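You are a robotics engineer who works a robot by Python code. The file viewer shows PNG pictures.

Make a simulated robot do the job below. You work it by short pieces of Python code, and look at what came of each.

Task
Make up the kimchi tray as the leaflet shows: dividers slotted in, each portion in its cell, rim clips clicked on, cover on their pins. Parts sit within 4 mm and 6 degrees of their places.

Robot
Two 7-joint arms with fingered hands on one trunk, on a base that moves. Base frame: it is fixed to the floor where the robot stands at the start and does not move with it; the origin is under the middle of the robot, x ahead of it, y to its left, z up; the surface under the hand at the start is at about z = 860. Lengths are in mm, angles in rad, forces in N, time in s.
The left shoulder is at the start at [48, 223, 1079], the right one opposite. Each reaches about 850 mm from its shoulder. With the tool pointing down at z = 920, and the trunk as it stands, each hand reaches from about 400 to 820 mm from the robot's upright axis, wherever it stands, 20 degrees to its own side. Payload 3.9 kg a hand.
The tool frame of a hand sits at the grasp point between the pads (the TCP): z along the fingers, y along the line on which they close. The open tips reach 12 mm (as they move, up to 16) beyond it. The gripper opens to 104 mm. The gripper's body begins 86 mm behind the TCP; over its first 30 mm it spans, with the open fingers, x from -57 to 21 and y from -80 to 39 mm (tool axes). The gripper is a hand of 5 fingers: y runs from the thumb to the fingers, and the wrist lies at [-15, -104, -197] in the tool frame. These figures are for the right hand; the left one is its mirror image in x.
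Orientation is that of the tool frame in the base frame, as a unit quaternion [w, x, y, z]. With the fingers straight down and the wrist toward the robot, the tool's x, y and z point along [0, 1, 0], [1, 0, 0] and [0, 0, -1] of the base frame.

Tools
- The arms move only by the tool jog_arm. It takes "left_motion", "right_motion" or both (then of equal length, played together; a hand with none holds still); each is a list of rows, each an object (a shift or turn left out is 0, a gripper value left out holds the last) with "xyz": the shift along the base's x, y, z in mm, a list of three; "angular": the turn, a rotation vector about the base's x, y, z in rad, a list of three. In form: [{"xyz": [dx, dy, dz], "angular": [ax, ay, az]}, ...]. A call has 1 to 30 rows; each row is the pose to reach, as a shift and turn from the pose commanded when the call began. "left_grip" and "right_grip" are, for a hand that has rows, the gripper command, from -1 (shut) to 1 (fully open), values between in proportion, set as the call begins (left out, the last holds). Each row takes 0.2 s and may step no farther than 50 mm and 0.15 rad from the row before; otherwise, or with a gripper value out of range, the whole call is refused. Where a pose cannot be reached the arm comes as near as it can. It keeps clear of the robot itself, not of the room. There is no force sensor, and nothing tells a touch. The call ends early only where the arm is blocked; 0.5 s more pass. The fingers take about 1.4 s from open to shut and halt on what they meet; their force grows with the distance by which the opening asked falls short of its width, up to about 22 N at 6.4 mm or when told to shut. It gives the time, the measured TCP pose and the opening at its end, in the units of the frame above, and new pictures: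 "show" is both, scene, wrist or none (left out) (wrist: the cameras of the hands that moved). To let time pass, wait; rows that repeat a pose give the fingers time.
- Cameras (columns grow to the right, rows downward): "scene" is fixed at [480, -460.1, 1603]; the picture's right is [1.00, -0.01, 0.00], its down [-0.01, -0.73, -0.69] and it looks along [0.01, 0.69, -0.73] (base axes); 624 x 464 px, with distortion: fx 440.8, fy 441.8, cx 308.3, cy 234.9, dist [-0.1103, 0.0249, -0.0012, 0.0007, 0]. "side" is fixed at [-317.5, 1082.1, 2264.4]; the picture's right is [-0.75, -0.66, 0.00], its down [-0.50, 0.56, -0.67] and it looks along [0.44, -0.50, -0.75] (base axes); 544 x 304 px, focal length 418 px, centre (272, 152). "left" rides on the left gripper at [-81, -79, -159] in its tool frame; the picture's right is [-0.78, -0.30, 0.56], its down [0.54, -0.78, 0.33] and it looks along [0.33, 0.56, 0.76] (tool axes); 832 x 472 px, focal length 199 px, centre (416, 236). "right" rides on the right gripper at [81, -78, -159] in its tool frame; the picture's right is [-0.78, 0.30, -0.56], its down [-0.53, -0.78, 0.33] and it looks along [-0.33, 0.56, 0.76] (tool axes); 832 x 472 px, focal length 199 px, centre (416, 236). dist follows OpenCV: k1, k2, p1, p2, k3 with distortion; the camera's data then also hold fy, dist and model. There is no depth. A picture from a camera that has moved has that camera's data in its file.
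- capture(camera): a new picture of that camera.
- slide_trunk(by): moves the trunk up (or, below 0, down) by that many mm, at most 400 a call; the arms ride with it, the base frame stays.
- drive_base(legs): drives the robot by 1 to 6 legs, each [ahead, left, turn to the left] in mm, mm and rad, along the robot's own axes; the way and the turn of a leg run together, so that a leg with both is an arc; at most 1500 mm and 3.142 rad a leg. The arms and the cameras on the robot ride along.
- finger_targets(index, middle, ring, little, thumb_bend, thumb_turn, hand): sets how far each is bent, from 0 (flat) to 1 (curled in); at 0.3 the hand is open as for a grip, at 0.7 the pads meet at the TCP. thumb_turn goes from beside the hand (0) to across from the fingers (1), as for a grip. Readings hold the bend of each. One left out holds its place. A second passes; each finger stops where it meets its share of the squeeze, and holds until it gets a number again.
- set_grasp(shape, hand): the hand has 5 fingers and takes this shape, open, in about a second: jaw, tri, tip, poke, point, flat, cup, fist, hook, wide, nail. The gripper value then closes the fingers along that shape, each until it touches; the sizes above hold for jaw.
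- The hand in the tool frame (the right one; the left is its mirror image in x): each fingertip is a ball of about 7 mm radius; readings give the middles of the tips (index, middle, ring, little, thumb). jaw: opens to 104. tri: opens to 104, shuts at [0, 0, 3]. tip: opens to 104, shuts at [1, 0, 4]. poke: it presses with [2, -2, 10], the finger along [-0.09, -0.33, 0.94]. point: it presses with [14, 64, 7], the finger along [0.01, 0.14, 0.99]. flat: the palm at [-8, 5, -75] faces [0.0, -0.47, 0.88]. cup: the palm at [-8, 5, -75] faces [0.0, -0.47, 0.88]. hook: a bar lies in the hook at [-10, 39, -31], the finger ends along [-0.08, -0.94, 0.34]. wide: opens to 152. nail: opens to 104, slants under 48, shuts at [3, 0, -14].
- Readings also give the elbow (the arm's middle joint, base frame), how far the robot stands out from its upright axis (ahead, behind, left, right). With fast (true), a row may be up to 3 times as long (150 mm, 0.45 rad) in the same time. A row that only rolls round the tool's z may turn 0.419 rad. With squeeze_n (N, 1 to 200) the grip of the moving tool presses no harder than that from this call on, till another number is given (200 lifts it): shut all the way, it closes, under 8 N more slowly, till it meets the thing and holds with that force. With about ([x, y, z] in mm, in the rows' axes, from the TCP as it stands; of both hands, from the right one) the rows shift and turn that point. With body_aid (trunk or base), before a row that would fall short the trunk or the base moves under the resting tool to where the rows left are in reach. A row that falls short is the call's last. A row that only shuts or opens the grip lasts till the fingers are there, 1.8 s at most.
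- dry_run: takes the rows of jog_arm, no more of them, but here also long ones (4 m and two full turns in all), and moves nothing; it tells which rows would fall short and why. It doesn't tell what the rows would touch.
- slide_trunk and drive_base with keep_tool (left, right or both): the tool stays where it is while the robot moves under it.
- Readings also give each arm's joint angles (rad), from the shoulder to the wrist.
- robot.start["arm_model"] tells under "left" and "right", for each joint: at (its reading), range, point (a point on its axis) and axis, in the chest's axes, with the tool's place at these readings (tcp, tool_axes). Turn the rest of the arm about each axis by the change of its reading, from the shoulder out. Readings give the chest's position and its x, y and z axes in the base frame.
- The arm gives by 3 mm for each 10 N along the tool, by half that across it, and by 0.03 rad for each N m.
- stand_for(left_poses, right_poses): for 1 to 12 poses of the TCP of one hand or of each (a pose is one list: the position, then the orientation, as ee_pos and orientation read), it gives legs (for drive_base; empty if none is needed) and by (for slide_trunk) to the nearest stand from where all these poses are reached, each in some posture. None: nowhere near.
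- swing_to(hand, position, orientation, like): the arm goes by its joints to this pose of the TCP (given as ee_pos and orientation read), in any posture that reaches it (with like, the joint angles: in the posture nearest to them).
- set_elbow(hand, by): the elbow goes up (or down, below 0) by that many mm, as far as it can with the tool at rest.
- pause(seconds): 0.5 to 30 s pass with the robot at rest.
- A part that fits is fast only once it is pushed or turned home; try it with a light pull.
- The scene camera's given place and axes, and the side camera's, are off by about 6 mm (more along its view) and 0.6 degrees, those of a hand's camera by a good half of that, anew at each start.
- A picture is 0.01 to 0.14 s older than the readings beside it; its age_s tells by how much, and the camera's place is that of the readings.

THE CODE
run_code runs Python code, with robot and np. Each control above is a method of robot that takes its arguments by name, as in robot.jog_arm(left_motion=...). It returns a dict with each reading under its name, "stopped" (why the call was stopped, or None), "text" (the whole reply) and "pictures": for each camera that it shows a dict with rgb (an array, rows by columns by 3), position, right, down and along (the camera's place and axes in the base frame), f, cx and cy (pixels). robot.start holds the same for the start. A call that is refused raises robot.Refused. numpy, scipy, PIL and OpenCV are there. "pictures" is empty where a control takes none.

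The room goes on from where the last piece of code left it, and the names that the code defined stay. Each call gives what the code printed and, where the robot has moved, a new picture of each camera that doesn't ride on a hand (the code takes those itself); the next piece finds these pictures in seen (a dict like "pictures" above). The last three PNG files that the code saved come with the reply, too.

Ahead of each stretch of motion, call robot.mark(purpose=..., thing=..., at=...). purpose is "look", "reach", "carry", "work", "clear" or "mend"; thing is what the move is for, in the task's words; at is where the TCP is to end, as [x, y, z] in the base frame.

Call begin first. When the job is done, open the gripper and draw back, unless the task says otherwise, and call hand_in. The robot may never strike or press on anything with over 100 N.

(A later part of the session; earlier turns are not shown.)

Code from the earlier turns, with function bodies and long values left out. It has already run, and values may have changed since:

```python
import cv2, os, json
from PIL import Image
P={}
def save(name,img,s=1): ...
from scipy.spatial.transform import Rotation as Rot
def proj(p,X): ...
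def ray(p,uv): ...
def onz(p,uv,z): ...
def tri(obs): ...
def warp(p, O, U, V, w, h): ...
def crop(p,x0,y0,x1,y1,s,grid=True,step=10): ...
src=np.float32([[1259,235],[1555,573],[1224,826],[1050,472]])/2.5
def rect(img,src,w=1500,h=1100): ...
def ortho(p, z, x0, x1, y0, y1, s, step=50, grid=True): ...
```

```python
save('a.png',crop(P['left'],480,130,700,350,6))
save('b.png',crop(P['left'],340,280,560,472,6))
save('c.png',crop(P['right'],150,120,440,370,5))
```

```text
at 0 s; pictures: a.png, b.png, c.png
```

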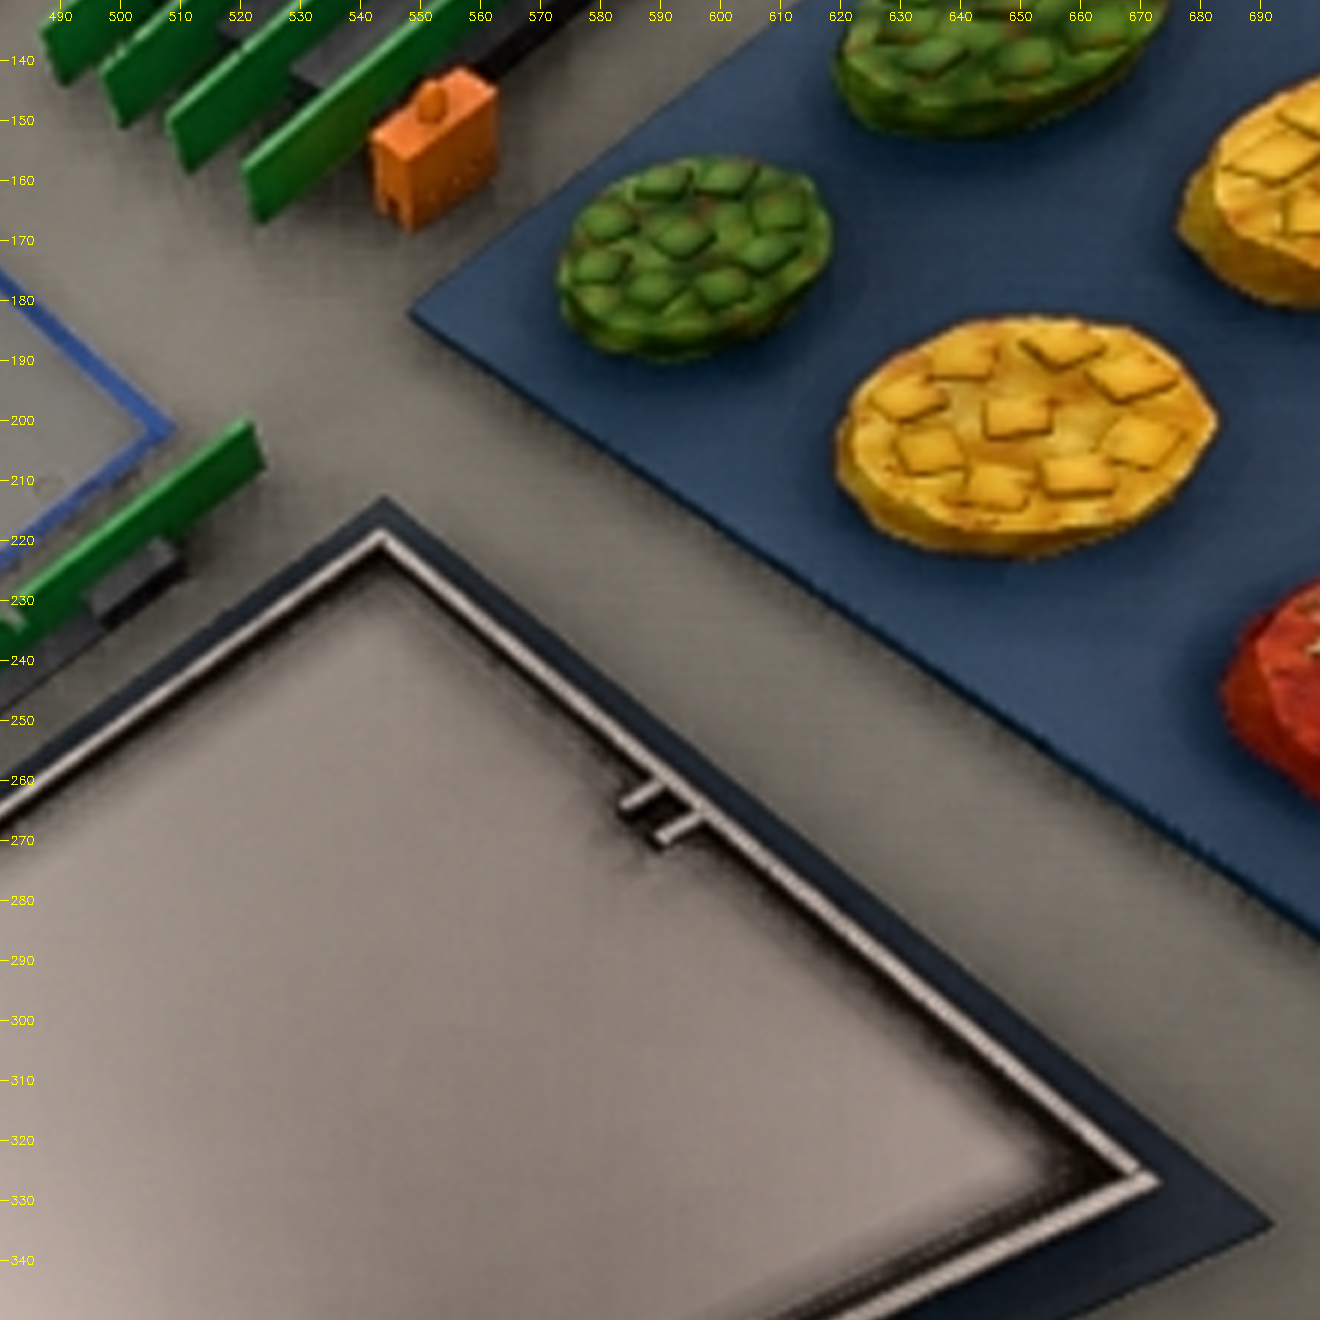

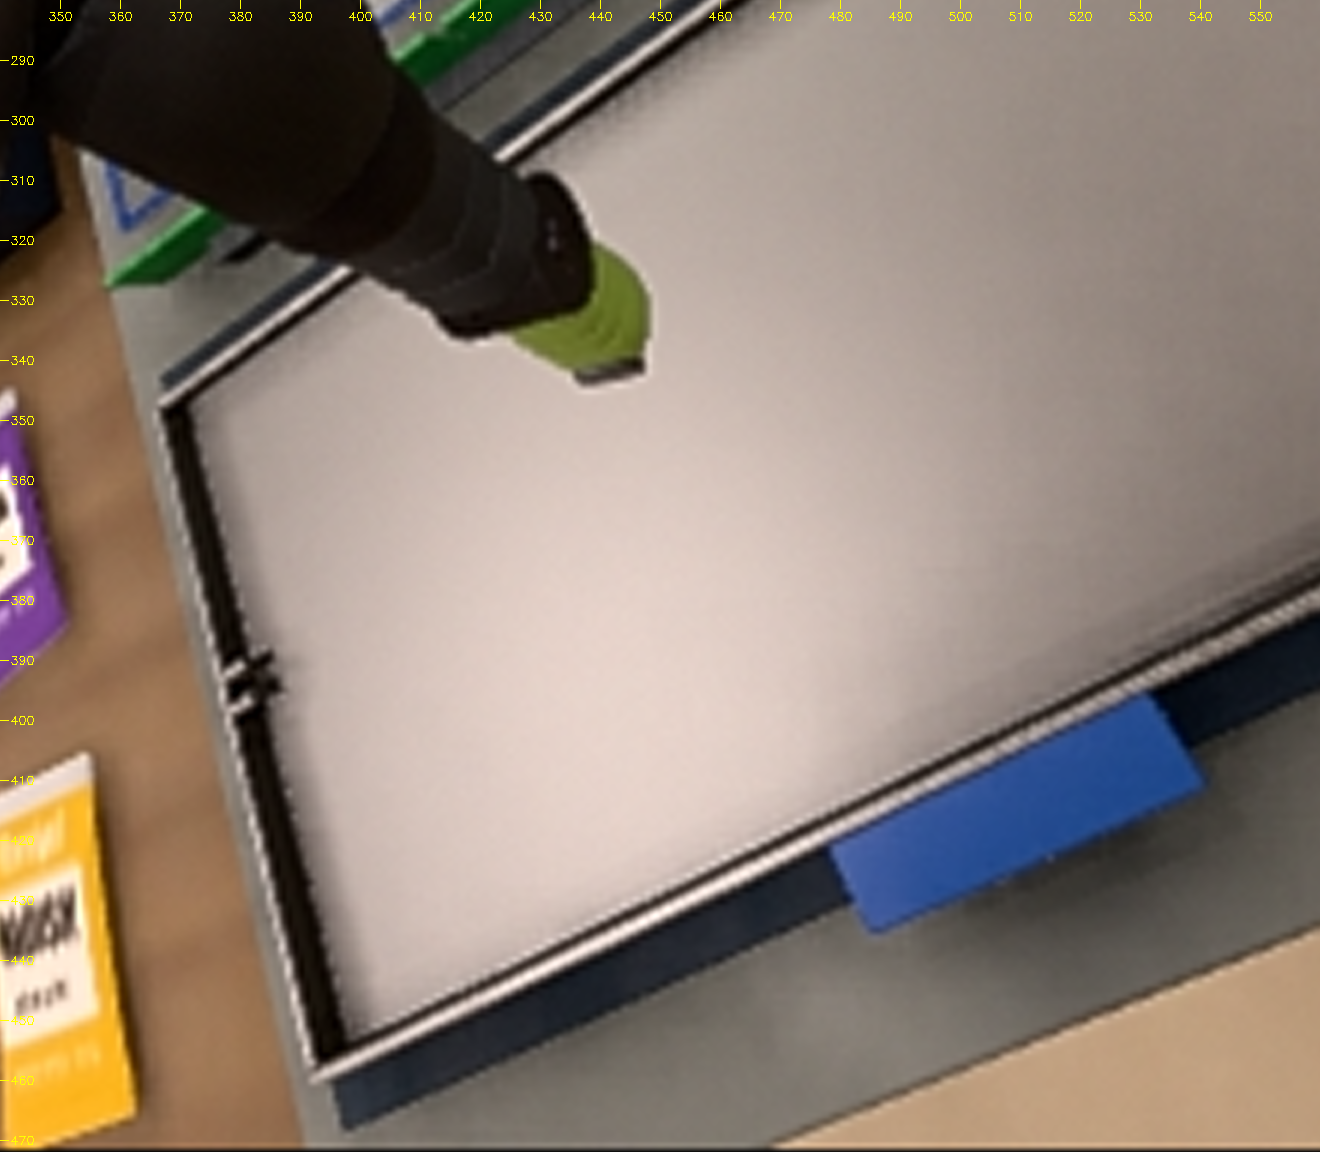

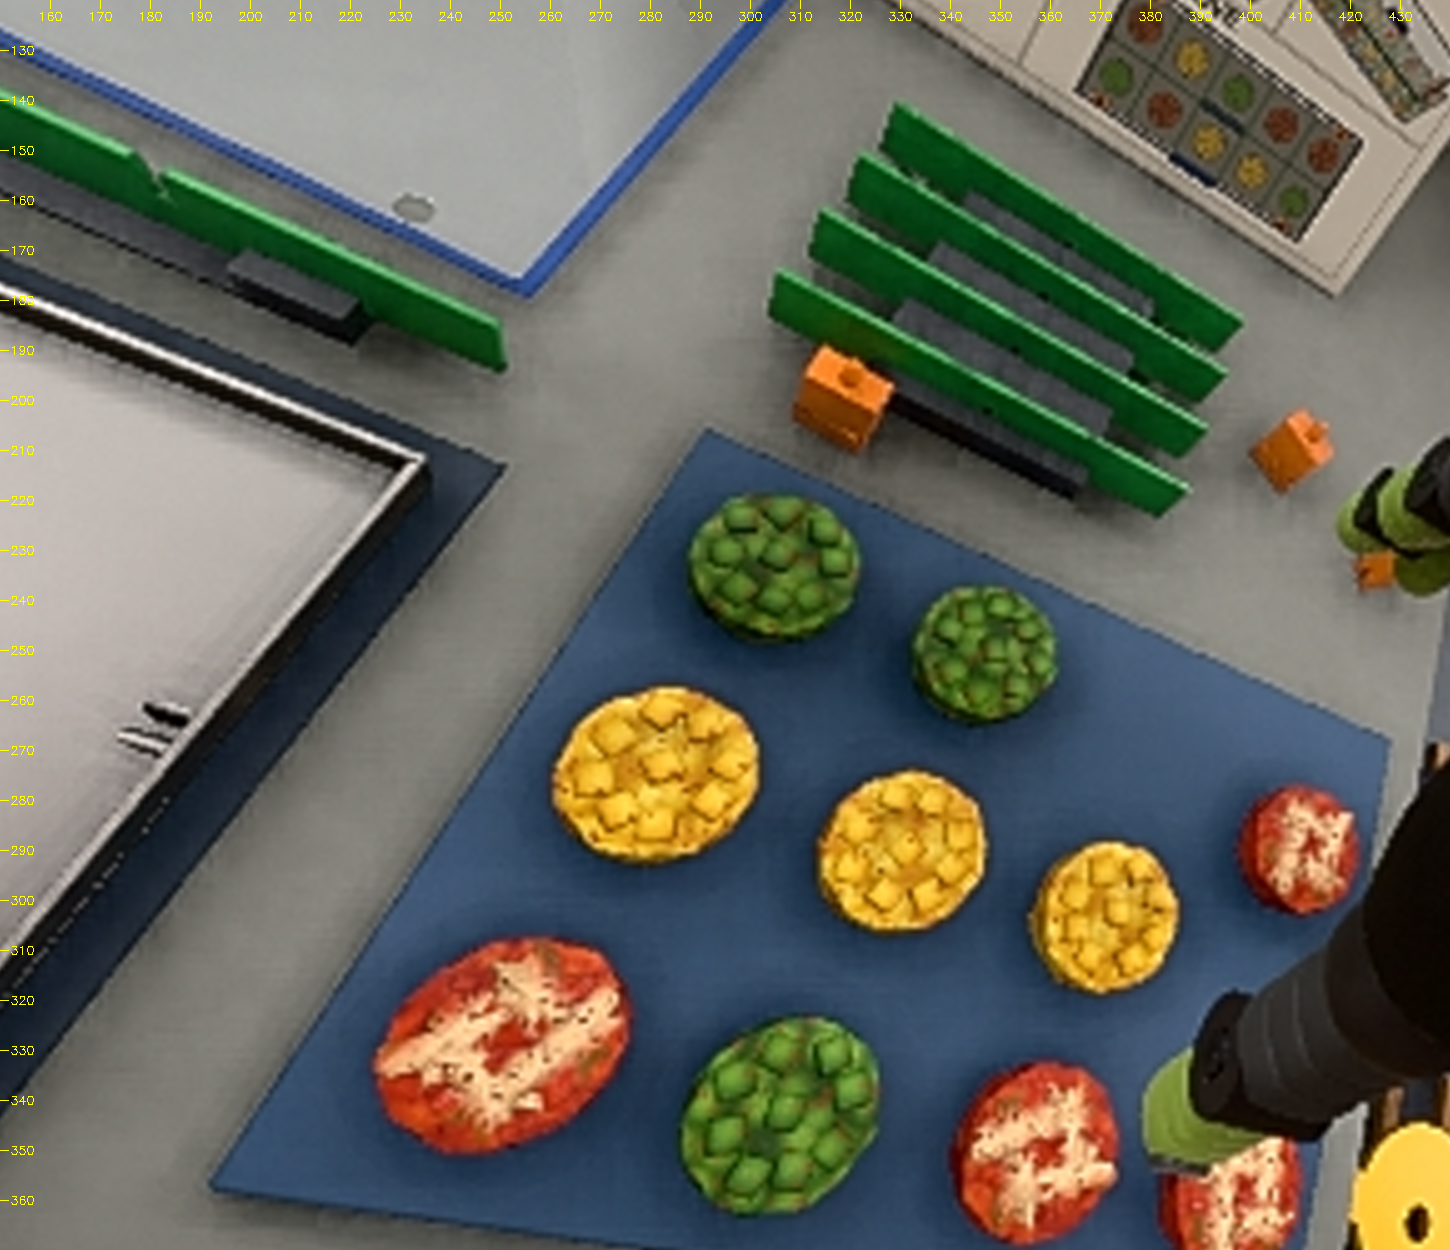

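```python
save('a.png',crop(P['scene'],210,110,450,270,6))
save('b.png',crop(P['scene'],210,225,450,425,6))
save('c.png',crop(P['left'],380,0,780,310,4,step=20))
```

```text
at 0 s; pictures: a.png, b.png, c.png
```

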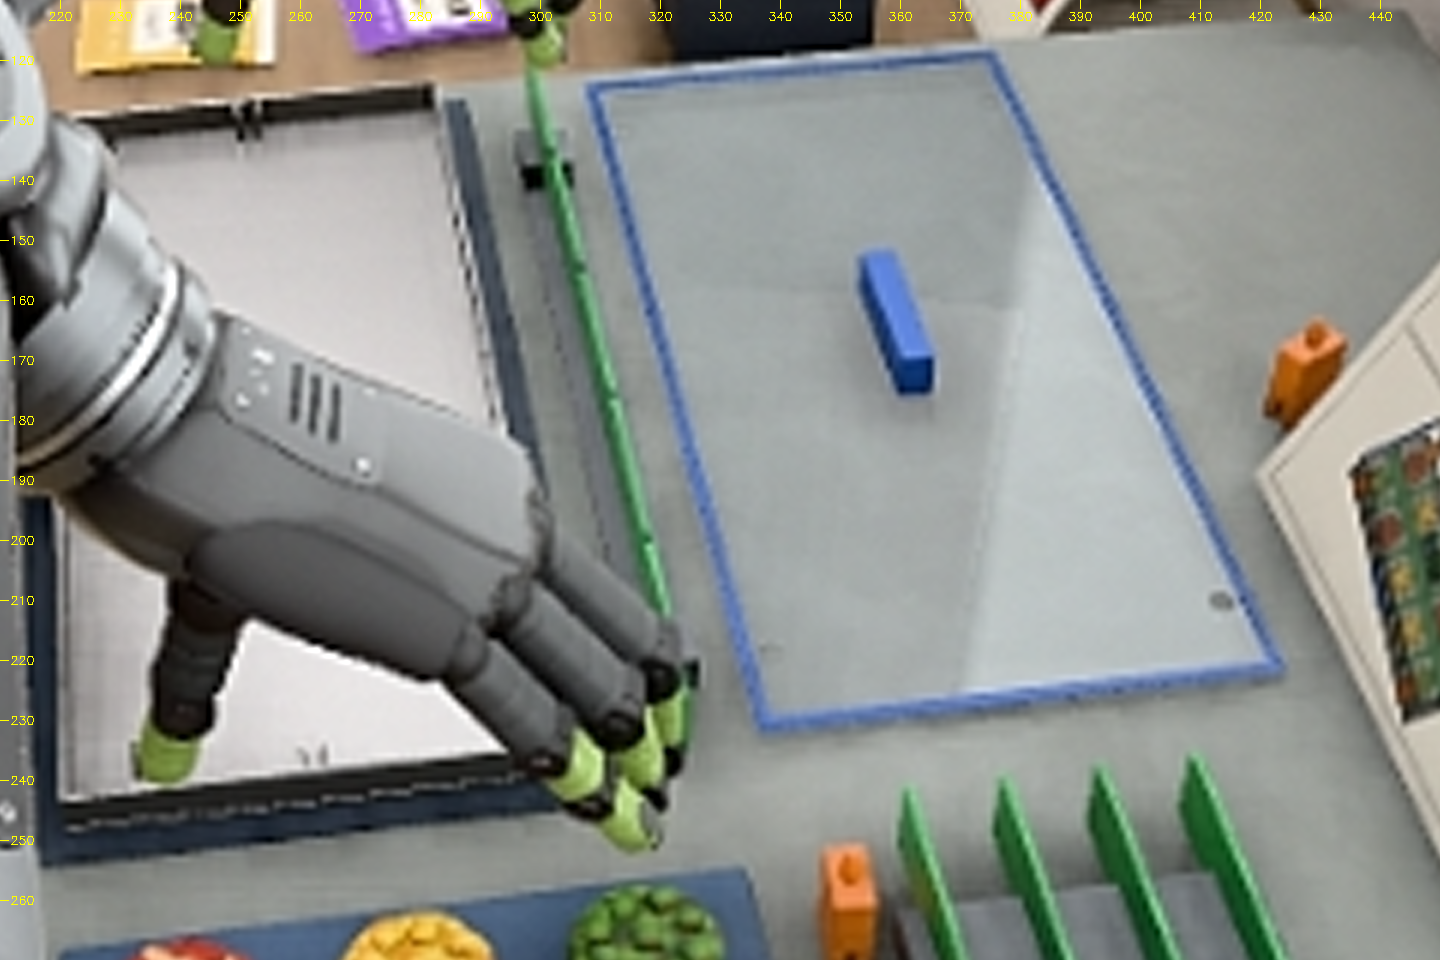

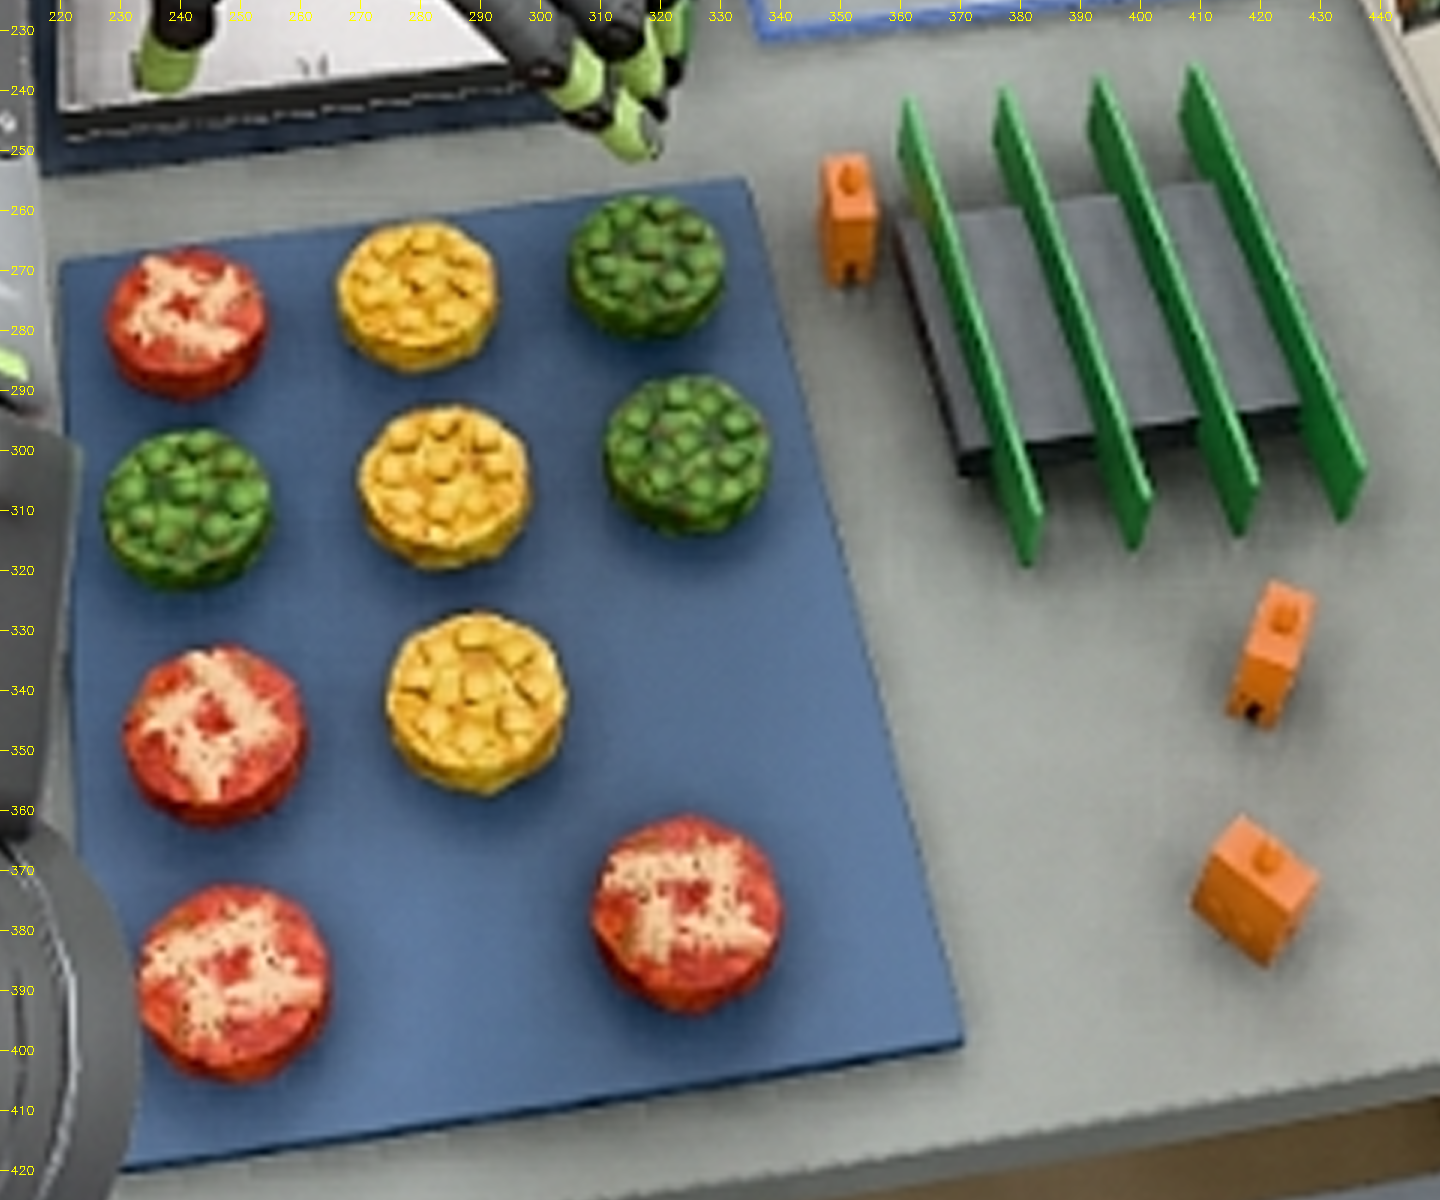

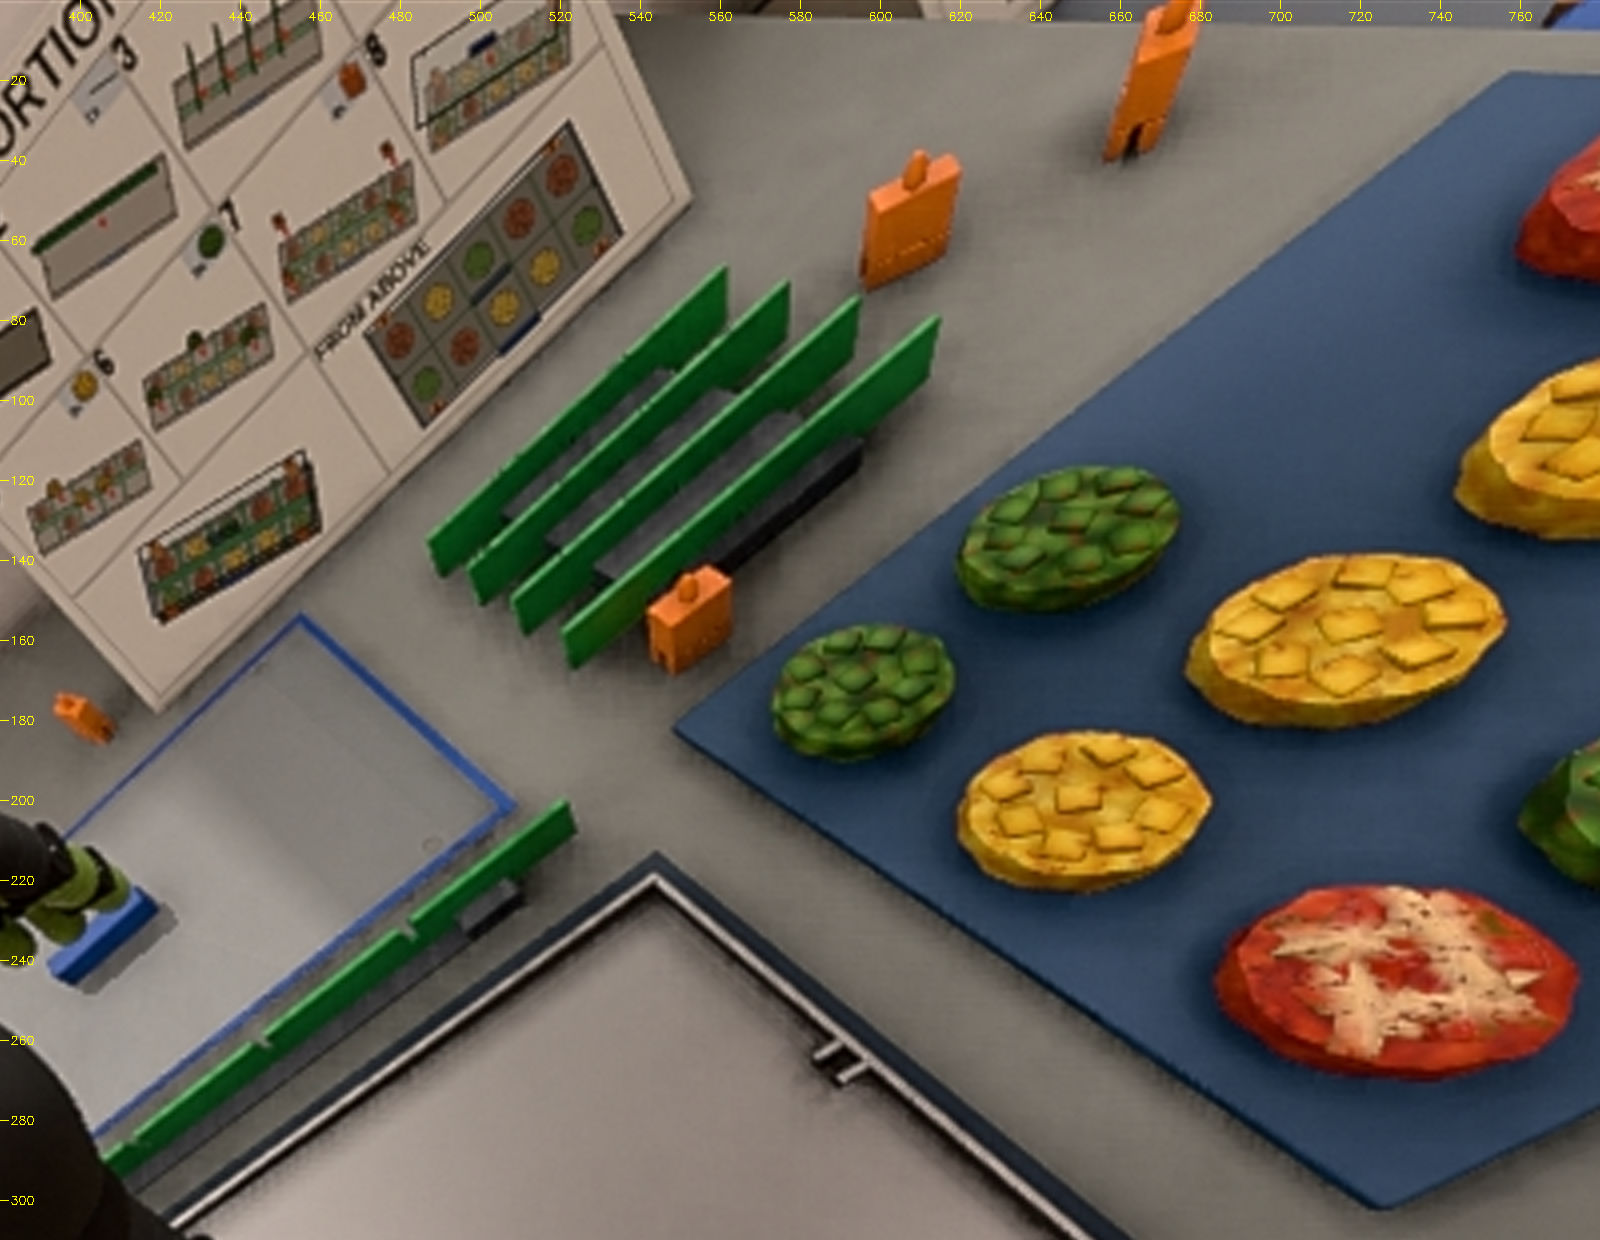

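```python
save('a.png',crop(P['right'],0,0,330,200,4.5,step=20))
save('b.png',crop(P['right'],0,200,460,430,3.5,step=20))
save('c.png',crop(P['side'],110,80,360,290,6,step=20))
```

```text
at 0 s; pictures: a.png, b.png, c.png
```

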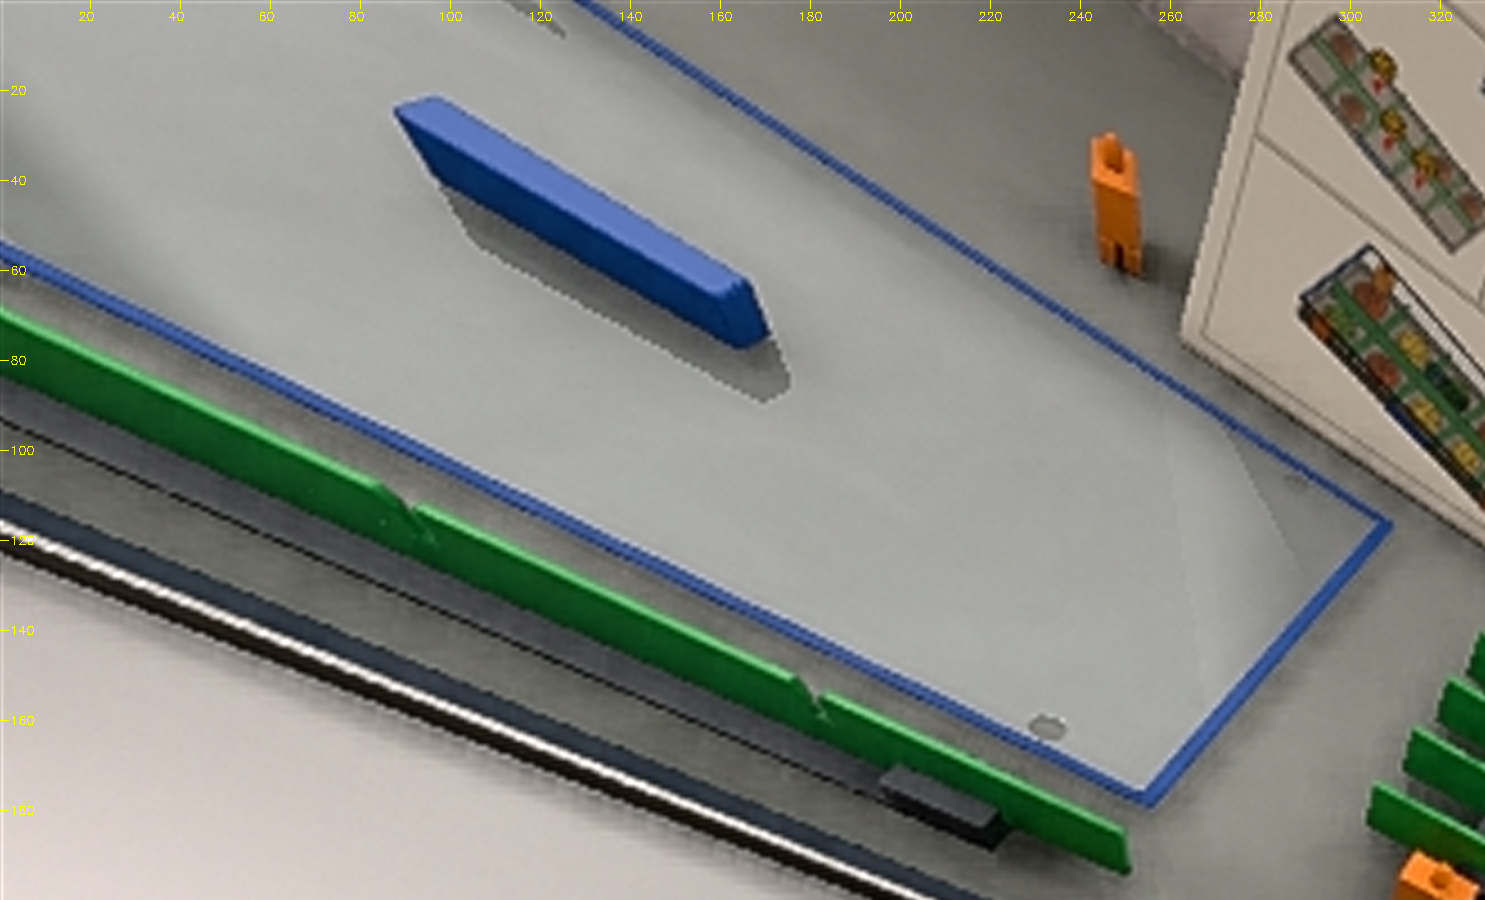

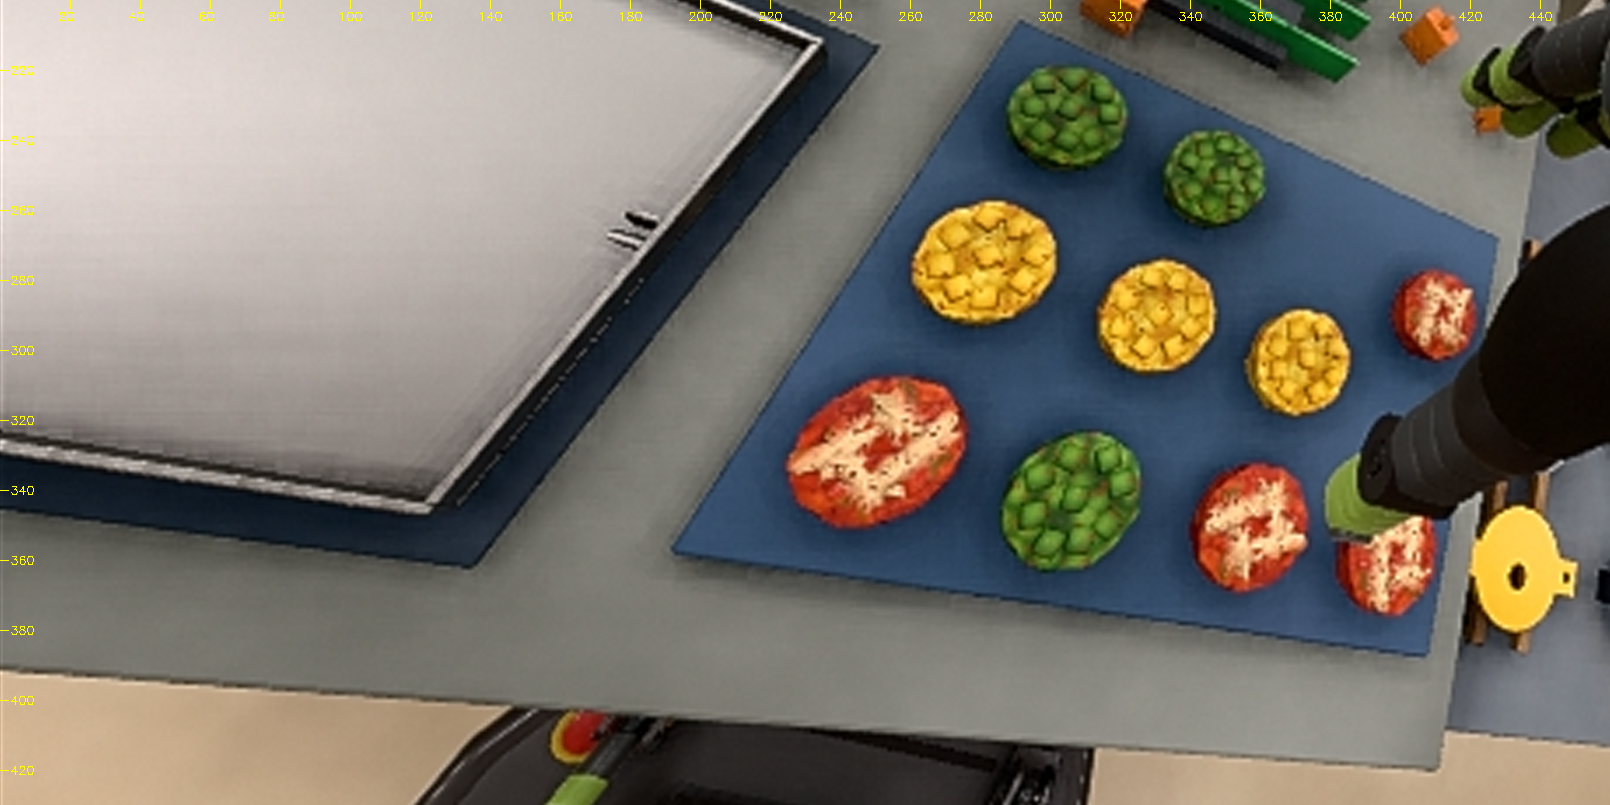

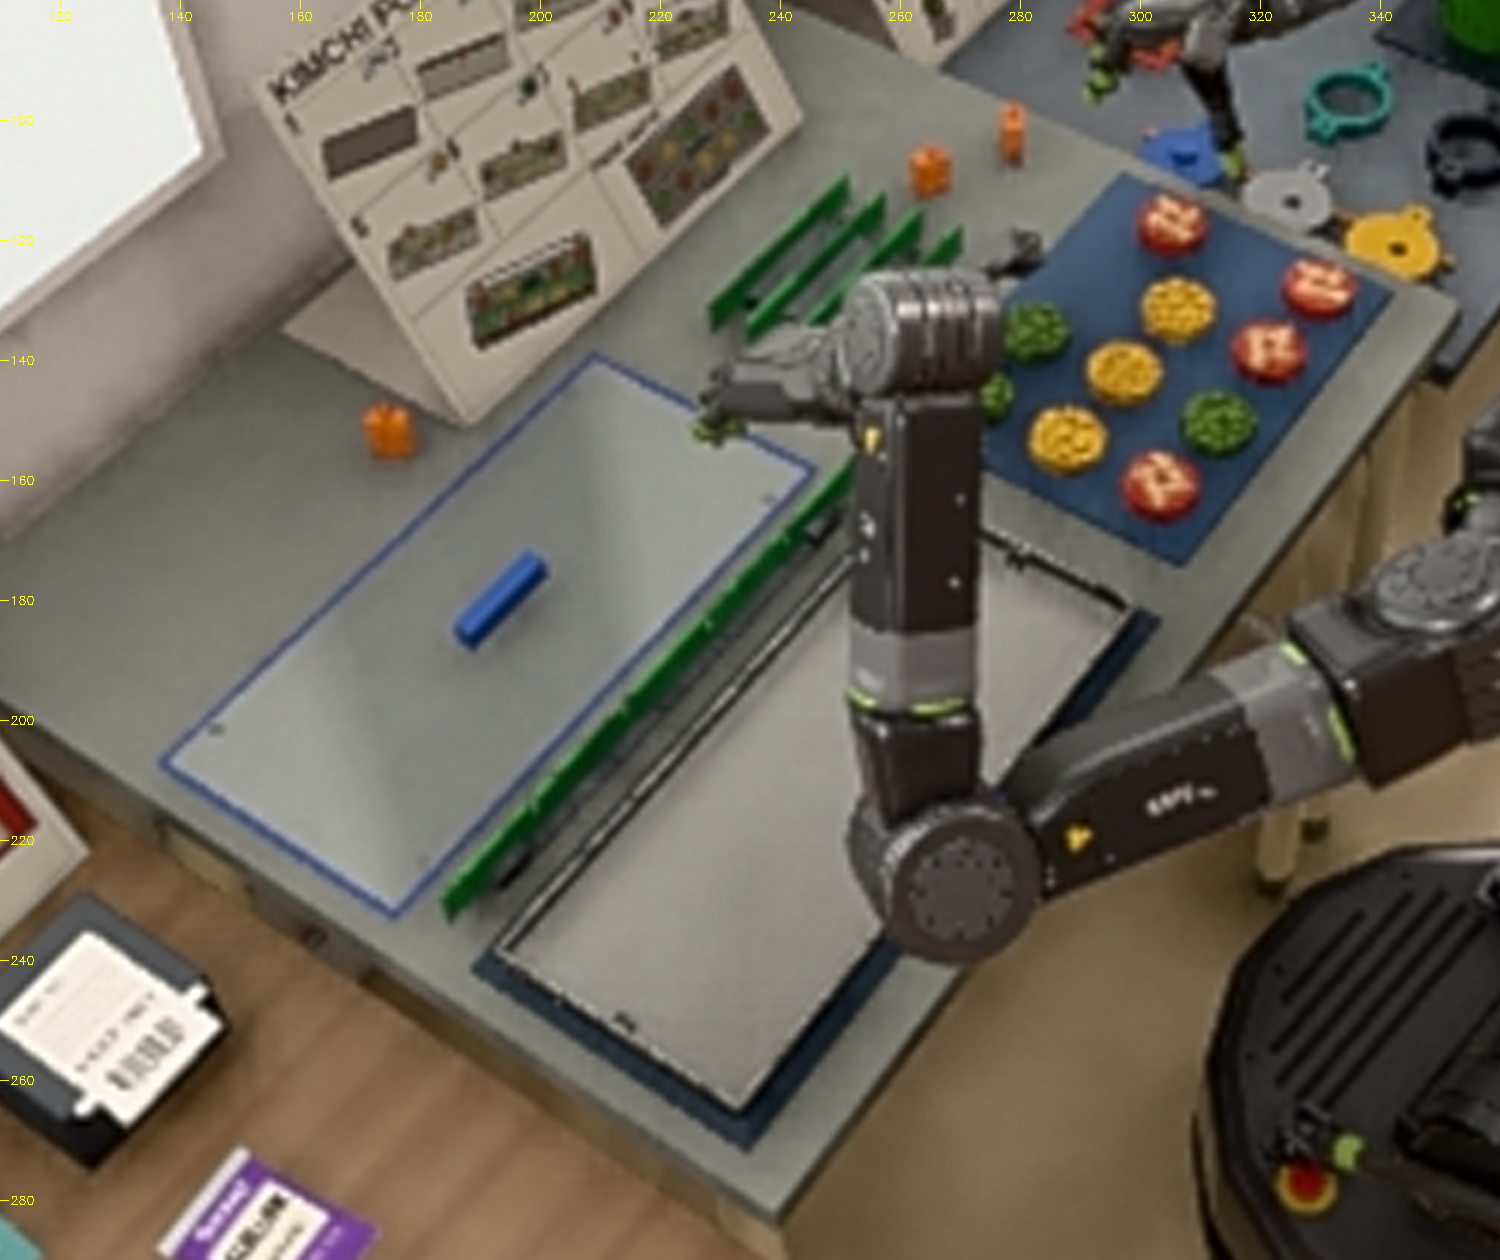

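```python
from scipy.optimize import least_squares
PIC={}  # name -> (camname, pic)
for c in P: PIC[c+'0']=(c,P[c])
OBS={
'bFL':dict(left0=(548.3,182.5),right0=(291.6,205.4),scene0=(334.2,254.8)),
'bNL':dict(left0=(725.3,302.5),right0=(192,357.4),scene0=(220,269),side0=(307,174.5)),
'bFR':dict(left0=(757,17.5),right0=(428.4,268),scene0=(370.5,398),side0=(297,108.7)),
'bNR':dict(right0=(408,387.4),side0=(342.5,128.7)),
'mFR':dict(left0=(544.2,212.8),right0=(251.6,213)),
'mNR':dict(left0=(692.5,333.7),right0=(135.1,362.3),side0=(303.3,183.3)),
'mFL':dict(left0=(366.7,343.3),scene0=(287.5,126.5),side0=(188.7,241.2)),
'mNL':dict(left0=(397,468.5),side0=(234.7,272)),
'rFR':dict(left0=(543.7,218.5),right0=(235.4,211.4)),
'rNR':dict(left0=(673.3,326.8),right0=(122.9,346.9),scene0=(219.5,243.5),side0=(298.7,181.3)),
'rFL':dict(left0=(366.3,347),scene0=(282.7,123.8),side0=(192.5,238.3)),
'rNL':dict(left0=(392,460.5),side0=(233,265.3)),
'cNR':dict(left0=(509.5,201.3),right0=(255.6,179.3),scene0=(336.5,231.8),side0=(246.3,158)),
'cFR':dict(left0=(455,153.3),right0=(309.6,116.2),scene0=(424.3,221.7),side0=(208.7,138.7)),
'cNL':dict(left0=(360.2,318.5),scene0=(307.7,124.3),side0=(175.8,233)),
'cFL':dict(scene0=(376,118.3),side0=(136.3,207.3)),
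'lBL':dict(left0=(419.3,178),right0=(262.4,75.8),scene0=(419.3,189.5),side0=(187.8,150.8)),
'lBR':dict(left0=(553,50),right0=(417.2,179.2),scene0=(489.6,330.4),side0=(243.8,100)),
'lTR':dict(right0=(255+1407/6,460/6),scene0=(622,229.2)),
'lTL':dict(scene0=(503.6,94),side0=(110+252/6,80+82/6)),
'LRt':dict(left0=(521.2,200.3),right0=(250.0,183.6)),
'LRb':dict(left0=(524.2,207.8),right0=(251.0,194.0)),
'LLt':dict(left0=(357.6,327.2),scene0=(298.6,121.5),side0=(183.8,230.3)),
'd1L':dict(left0=(520.3,158.2),right0=(305.6,174.2),scene0=(361.2,241.5)),
'd2L':dict(left0=(507.7,149.6),right0=(314,162),scene0=(377.2,239.7)),
'd3L':dict(left0=(496.7,141.6),right0=(321.8,150.8),scene0=(393.2,237.6)),
'd4L':dict(left0=(486.8,135.0),right0=(329.4,140.6),scene0=(408.7,236)),
'd1R':dict(left0=(614.6,79),right0=(387.6,217.6),scene0=(383.3,310.3)),
'd2R':dict(left0=(594.6,73.8),right0=(391.4,205.6),scene0=(401.5,307.8)),
'd3R':dict(left0=(576.8,70.2),right0=(395,194.6),scene0=(419.3,305.5)),
'd4R':dict(left0=(561.2,66.5),right0=(398.4,184),scene0=(437.3,303)),
'd1Rb':dict(right0=(381.6,223.2),scene0=(381.2,319.3)),
'd1Lb':dict(left0=(523.3,167),right0=(303.8,183.0)),
'p1':dict(left0=(552.2,144.6),right0=(320.2,193.6),scene0=(351.6,253.3)),
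'p2':dict(left0=(610.3,38.5),right0=(413.6,205),scene0=(424.6,326.2)),
'p4':dict(left0=(396.2,174.5),right0=(246.6,31),scene0=(429.8,164.5)),
}
CAMS=['left','right','scene','side']
CAL={c:np.zeros(6) for c in CAMS}
def corr(p,cal,e=None):
    R=np.stack([p['right'],p['down'],p['along']],1)
    U,_,Vt=np.linalg.svd(R);R=U@Vt
    pos=p['position']+R@cal[:3]; R=R@Rot.from_rotvec(cal[3:]).as_matrix()
    if e is not None:
        pos=pos+e[:3]; R=Rot.from_rotvec(e[3:]).as_matrix()@R
    q=dict(p);q.update(position=pos,right=R[:,0],down=R[:,1],along=R[:,2]);return q
def C(name): 
    c,p=PIC[name]; return corr(p,CAL[c])
SIG={'left':np.array([2,2,2,.004,.004,.004])*1.2,'right':np.array([2,2,2,.004,.004,.004])*1.2,'scene':np.array([4,4,6,.007,.007,.007]),'side':np.array([4,4,6,.007,.007,.007])}
def BA():
    names=list(OBS)
    X0=np.array([tri([(C(k),v) for k,v in OBS[n].items()])[0] for n in names])
    def f(x):
        cal={c:x[6*i:6*i+6]*SIG[c] for i,c in enumerate(CAMS)}
        X=x[24:].reshape(-1,3); pc={k:corr(p,cal[c]) for k,(c,p) in PIC.items()}
        r=[x[:24]]
        for n,Xn in zip(names,X):
            for k,v in OBS[n].items(): r.append((proj(pc[k],Xn)-v)/0.4)
        D=dict(zip(names,X))
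        for g in [['bFL','bNL','bFR','bNR'],['mFR','mNR','mFL','mNL'],['rFR','rNR','rFL','rNL'],['cNR','cFR','cNL','cFL'],['d1L','d2L','d3L','d4L','d1R','d2R','d3R','d4R'],['LRt','LLt'],['p1','p2','p4']]:
            z=np.array([D[n][2] for n in g]); r.append((z-z.mean())/0.4)
        return np.concatenate(r)
    s=least_squares(f,np.r_[np.concatenate([CAL[c]/SIG[c] for c in CAMS]),X0.ravel()],loss='soft_l1',f_scale=2)
    for i,c in enumerate(CAMS): CAL[c]=s.x[6*i:6*i+6]*SIG[c]
    return dict(zip(names,s.x[24:].reshape(-1,3)))
np.set_printoptions(suppress=True,precision=2,linewidth=200)
X=BA()
for c in CAMS: print(c,CAL[c][:3],CAL[c][3:]*1000)
for n in X: print(n,X[n],[ (k[:2],np.round(proj(C(k),X[n])-v,1).tolist()) for k,v in OBS[n].items()])
```

```text
left [ 0.51  1.46 -3.33] [-2.47 -3.47 -0.15]
right [-0.07 -0.63  3.44] [ 3.54 -0.74  4.05]
scene [ 1.27 -2.11  4.5 ] [-0.5   0.98  6.23]
side [-0.79 -1.32 -2.48] [-4.53  6.97 -0.07]
bFL [547.31 178.3  865.17] [('le', [-0.3, -0.8]), ('ri', [-0.4, 0.4]), ('sc', [-0.1, 0.1])]
bNL [299.78 144.45 865.06] [('le', [0.2, 0.1]), ('ri', [0.1, -0.1]), ('sc', [0.2, -0.4]), ('si', [-0.2, -0.1])]
bFR [ 592.23 -149.13  865.42] [('le', [0.2, 0.4]), ('ri', [-0.3, -0.2]), ('sc', [0.4, 0.1]), ('si', [-0.0, -0.1])]
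bNR [ 343.72 -183.    865.22] [('ri', [0.1, 0.0]), ('si', [-0.1, 0.1])]
mFR [499.81 216.44 861.97] [('le', [0.1, -0.4]), ('ri', [-0.3, -0.1])]
mNR [281.82 187.88 862.02] [('le', [0.1, 0.1]), ('ri', [-0.1, -0.3]), ('si', [0.5, -0.1])]
mFL [436.15 692.96 862.22] [('le', [0.1, -0.2]), ('sc', [-0.3, 0.3]), ('si', [-0.4, 0.3])]
mNL [219.13 664.67 862.1 ] [('le', [0.1, 0.0]), ('si', [-0.1, 0.0])]
rFR [483.22 227.2  880.8 ] [('le', [-0.1, -0.1]), ('ri', [-0.1, 0.1])]
rNR [294.89 201.99 880.88] [('le', [-0.1, 0.2]), ('ri', [-0.1, -0.0]), ('sc', [0.5, 0.4]), ('si', [0.8, -0.5])]
rFL [424.23 678.41 880.82] [('le', [-0.3, 0.1]), ('sc', [0.2, 0.4]), ('si', [0.2, -0.0])]
rNL [235.29 655.51 880.75] [('le', [-0.0, 0.1]), ('si', [-0.1, -0.2])]
cNR [556.9  249.63 864.15] [('le', [-0.2, -0.2]), ('ri', [0.0, 0.2]), ('sc', [-0.1, -0.1]), ('si', [0.1, 0.3])]
cFR [768.42 278.28 864.04] [('le', [-0.0, -0.4]), ('ri', [-0.1, -0.0]), ('sc', [-0.1, -0.1]), ('si', [0.1, 0.0])]
cNL [498.59 701.38 864.2 ] [('le', [0.1, 0.1]), ('sc', [0.1, 0.1]), ('si', [-0.1, 0.1])]
cFL [709.49 730.1  864.2 ] [('sc', [-0.2, 0.3]), ('si', [-0.4, -0.1])]
lBL [779.68 393.39 864.03] [('le', [0.3, -0.2]), ('ri', [-0.2, -0.5]), ('sc', [0.3, 0.3]), ('si', [0.4, 0.7])]
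lBR [837.34 -23.34 862.9 ] [('le', [-0.6, -0.4]), ('ri', [-0.0, -0.4]), ('sc', [-0.9, 0.9]), ('si', [-0.3, -0.3])]
lTR [ 983.76   -5.17 1126.03] [('ri', [-0.0, 0.3]), ('sc', [0.1, -0.2])]
lTL [ 927.51  410.5  1126.85] [('sc', [0.2, -0.1]), ('si', [0.2, 0.3])]
LRt [529.83 237.82 893.09] [('le', [-0.7, -0.2]), ('ri', [-0.0, 0.9])]
LRb [527.76 236.93 864.4 ] [('le', [-0.2, -0.2]), ('ri', [-0.1, 0.3])]
LLt [470.24 681.6  892.91] [('le', [0.7, -0.0]), ('sc', [-0.3, -1.7]), ('si', [-0.4, -0.3])]
d1L [606.04 190.66 894.94] [('le', [0.3, -0.0]), ('ri', [0.0, -0.2]), ('sc', [0.0, -0.4])]
d2L [641.89 195.29 894.99] [('le', [0.4, 0.2]), ('ri', [0.1, -0.2]), ('sc', [0.2, -0.4])]
d3L [677.91 199.69 895.13] [('le', [0.2, 0.4]), ('ri', [0.2, -0.1]), ('sc', [0.2, -0.1])]
d4L [713.53 203.83 895.12] [('le', [0.2, 0.1]), ('ri', [-0.2, 0.1]), ('sc', [0.4, -0.2])]
d1R [629.93  10.29 895.18] [('le', [-0.2, -0.1]), ('ri', [-0.1, 0.0]), ('sc', [-0.2, 0.3])]
d2R [665.98  14.94 895.26] [('le', [-0.1, 0.2]), ('ri', [0.2, -0.0]), ('sc', [-0.1, 0.3])]
d3R [701.56  20.02 895.02] [('le', [0.0, -0.1]), ('ri', [0.0, -0.1]), ('sc', [-0.1, -0.0])]
d4R [737.8   24.71 895.  ] [('le', [-0.2, -0.2]), ('ri', [0.1, 0.1]), ('sc', [-0.2, -0.0])]
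d1Rb [629.75  10.54 863.88] [('ri', [0.0, -0.3]), ('sc', [-0.2, 0.2])]
d1Lb [605.43 189.83 865.35] [('le', [0.2, 0.2]), ('ri', [0.1, -0.2])]
p1 [580.34 146.58 907.32] [('le', [0.2, 0.6]), ('ri', [0.7, -0.2]), ('sc', [-0.0, -0.4])]
p2 [699.41 -33.66 907.44] [('le', [-0.1, 0.3]), ('ri', [0.8, 0.4]), ('sc', [0.0, -0.1])]
p4 [807.65 442.01 907.29] [('le', [-1.0, -0.3]), ('ri', [0.0, 0.2]), ('sc', [-0.3, 0.0])]
at 0 s; pictures: none, as the robot has not moved
```

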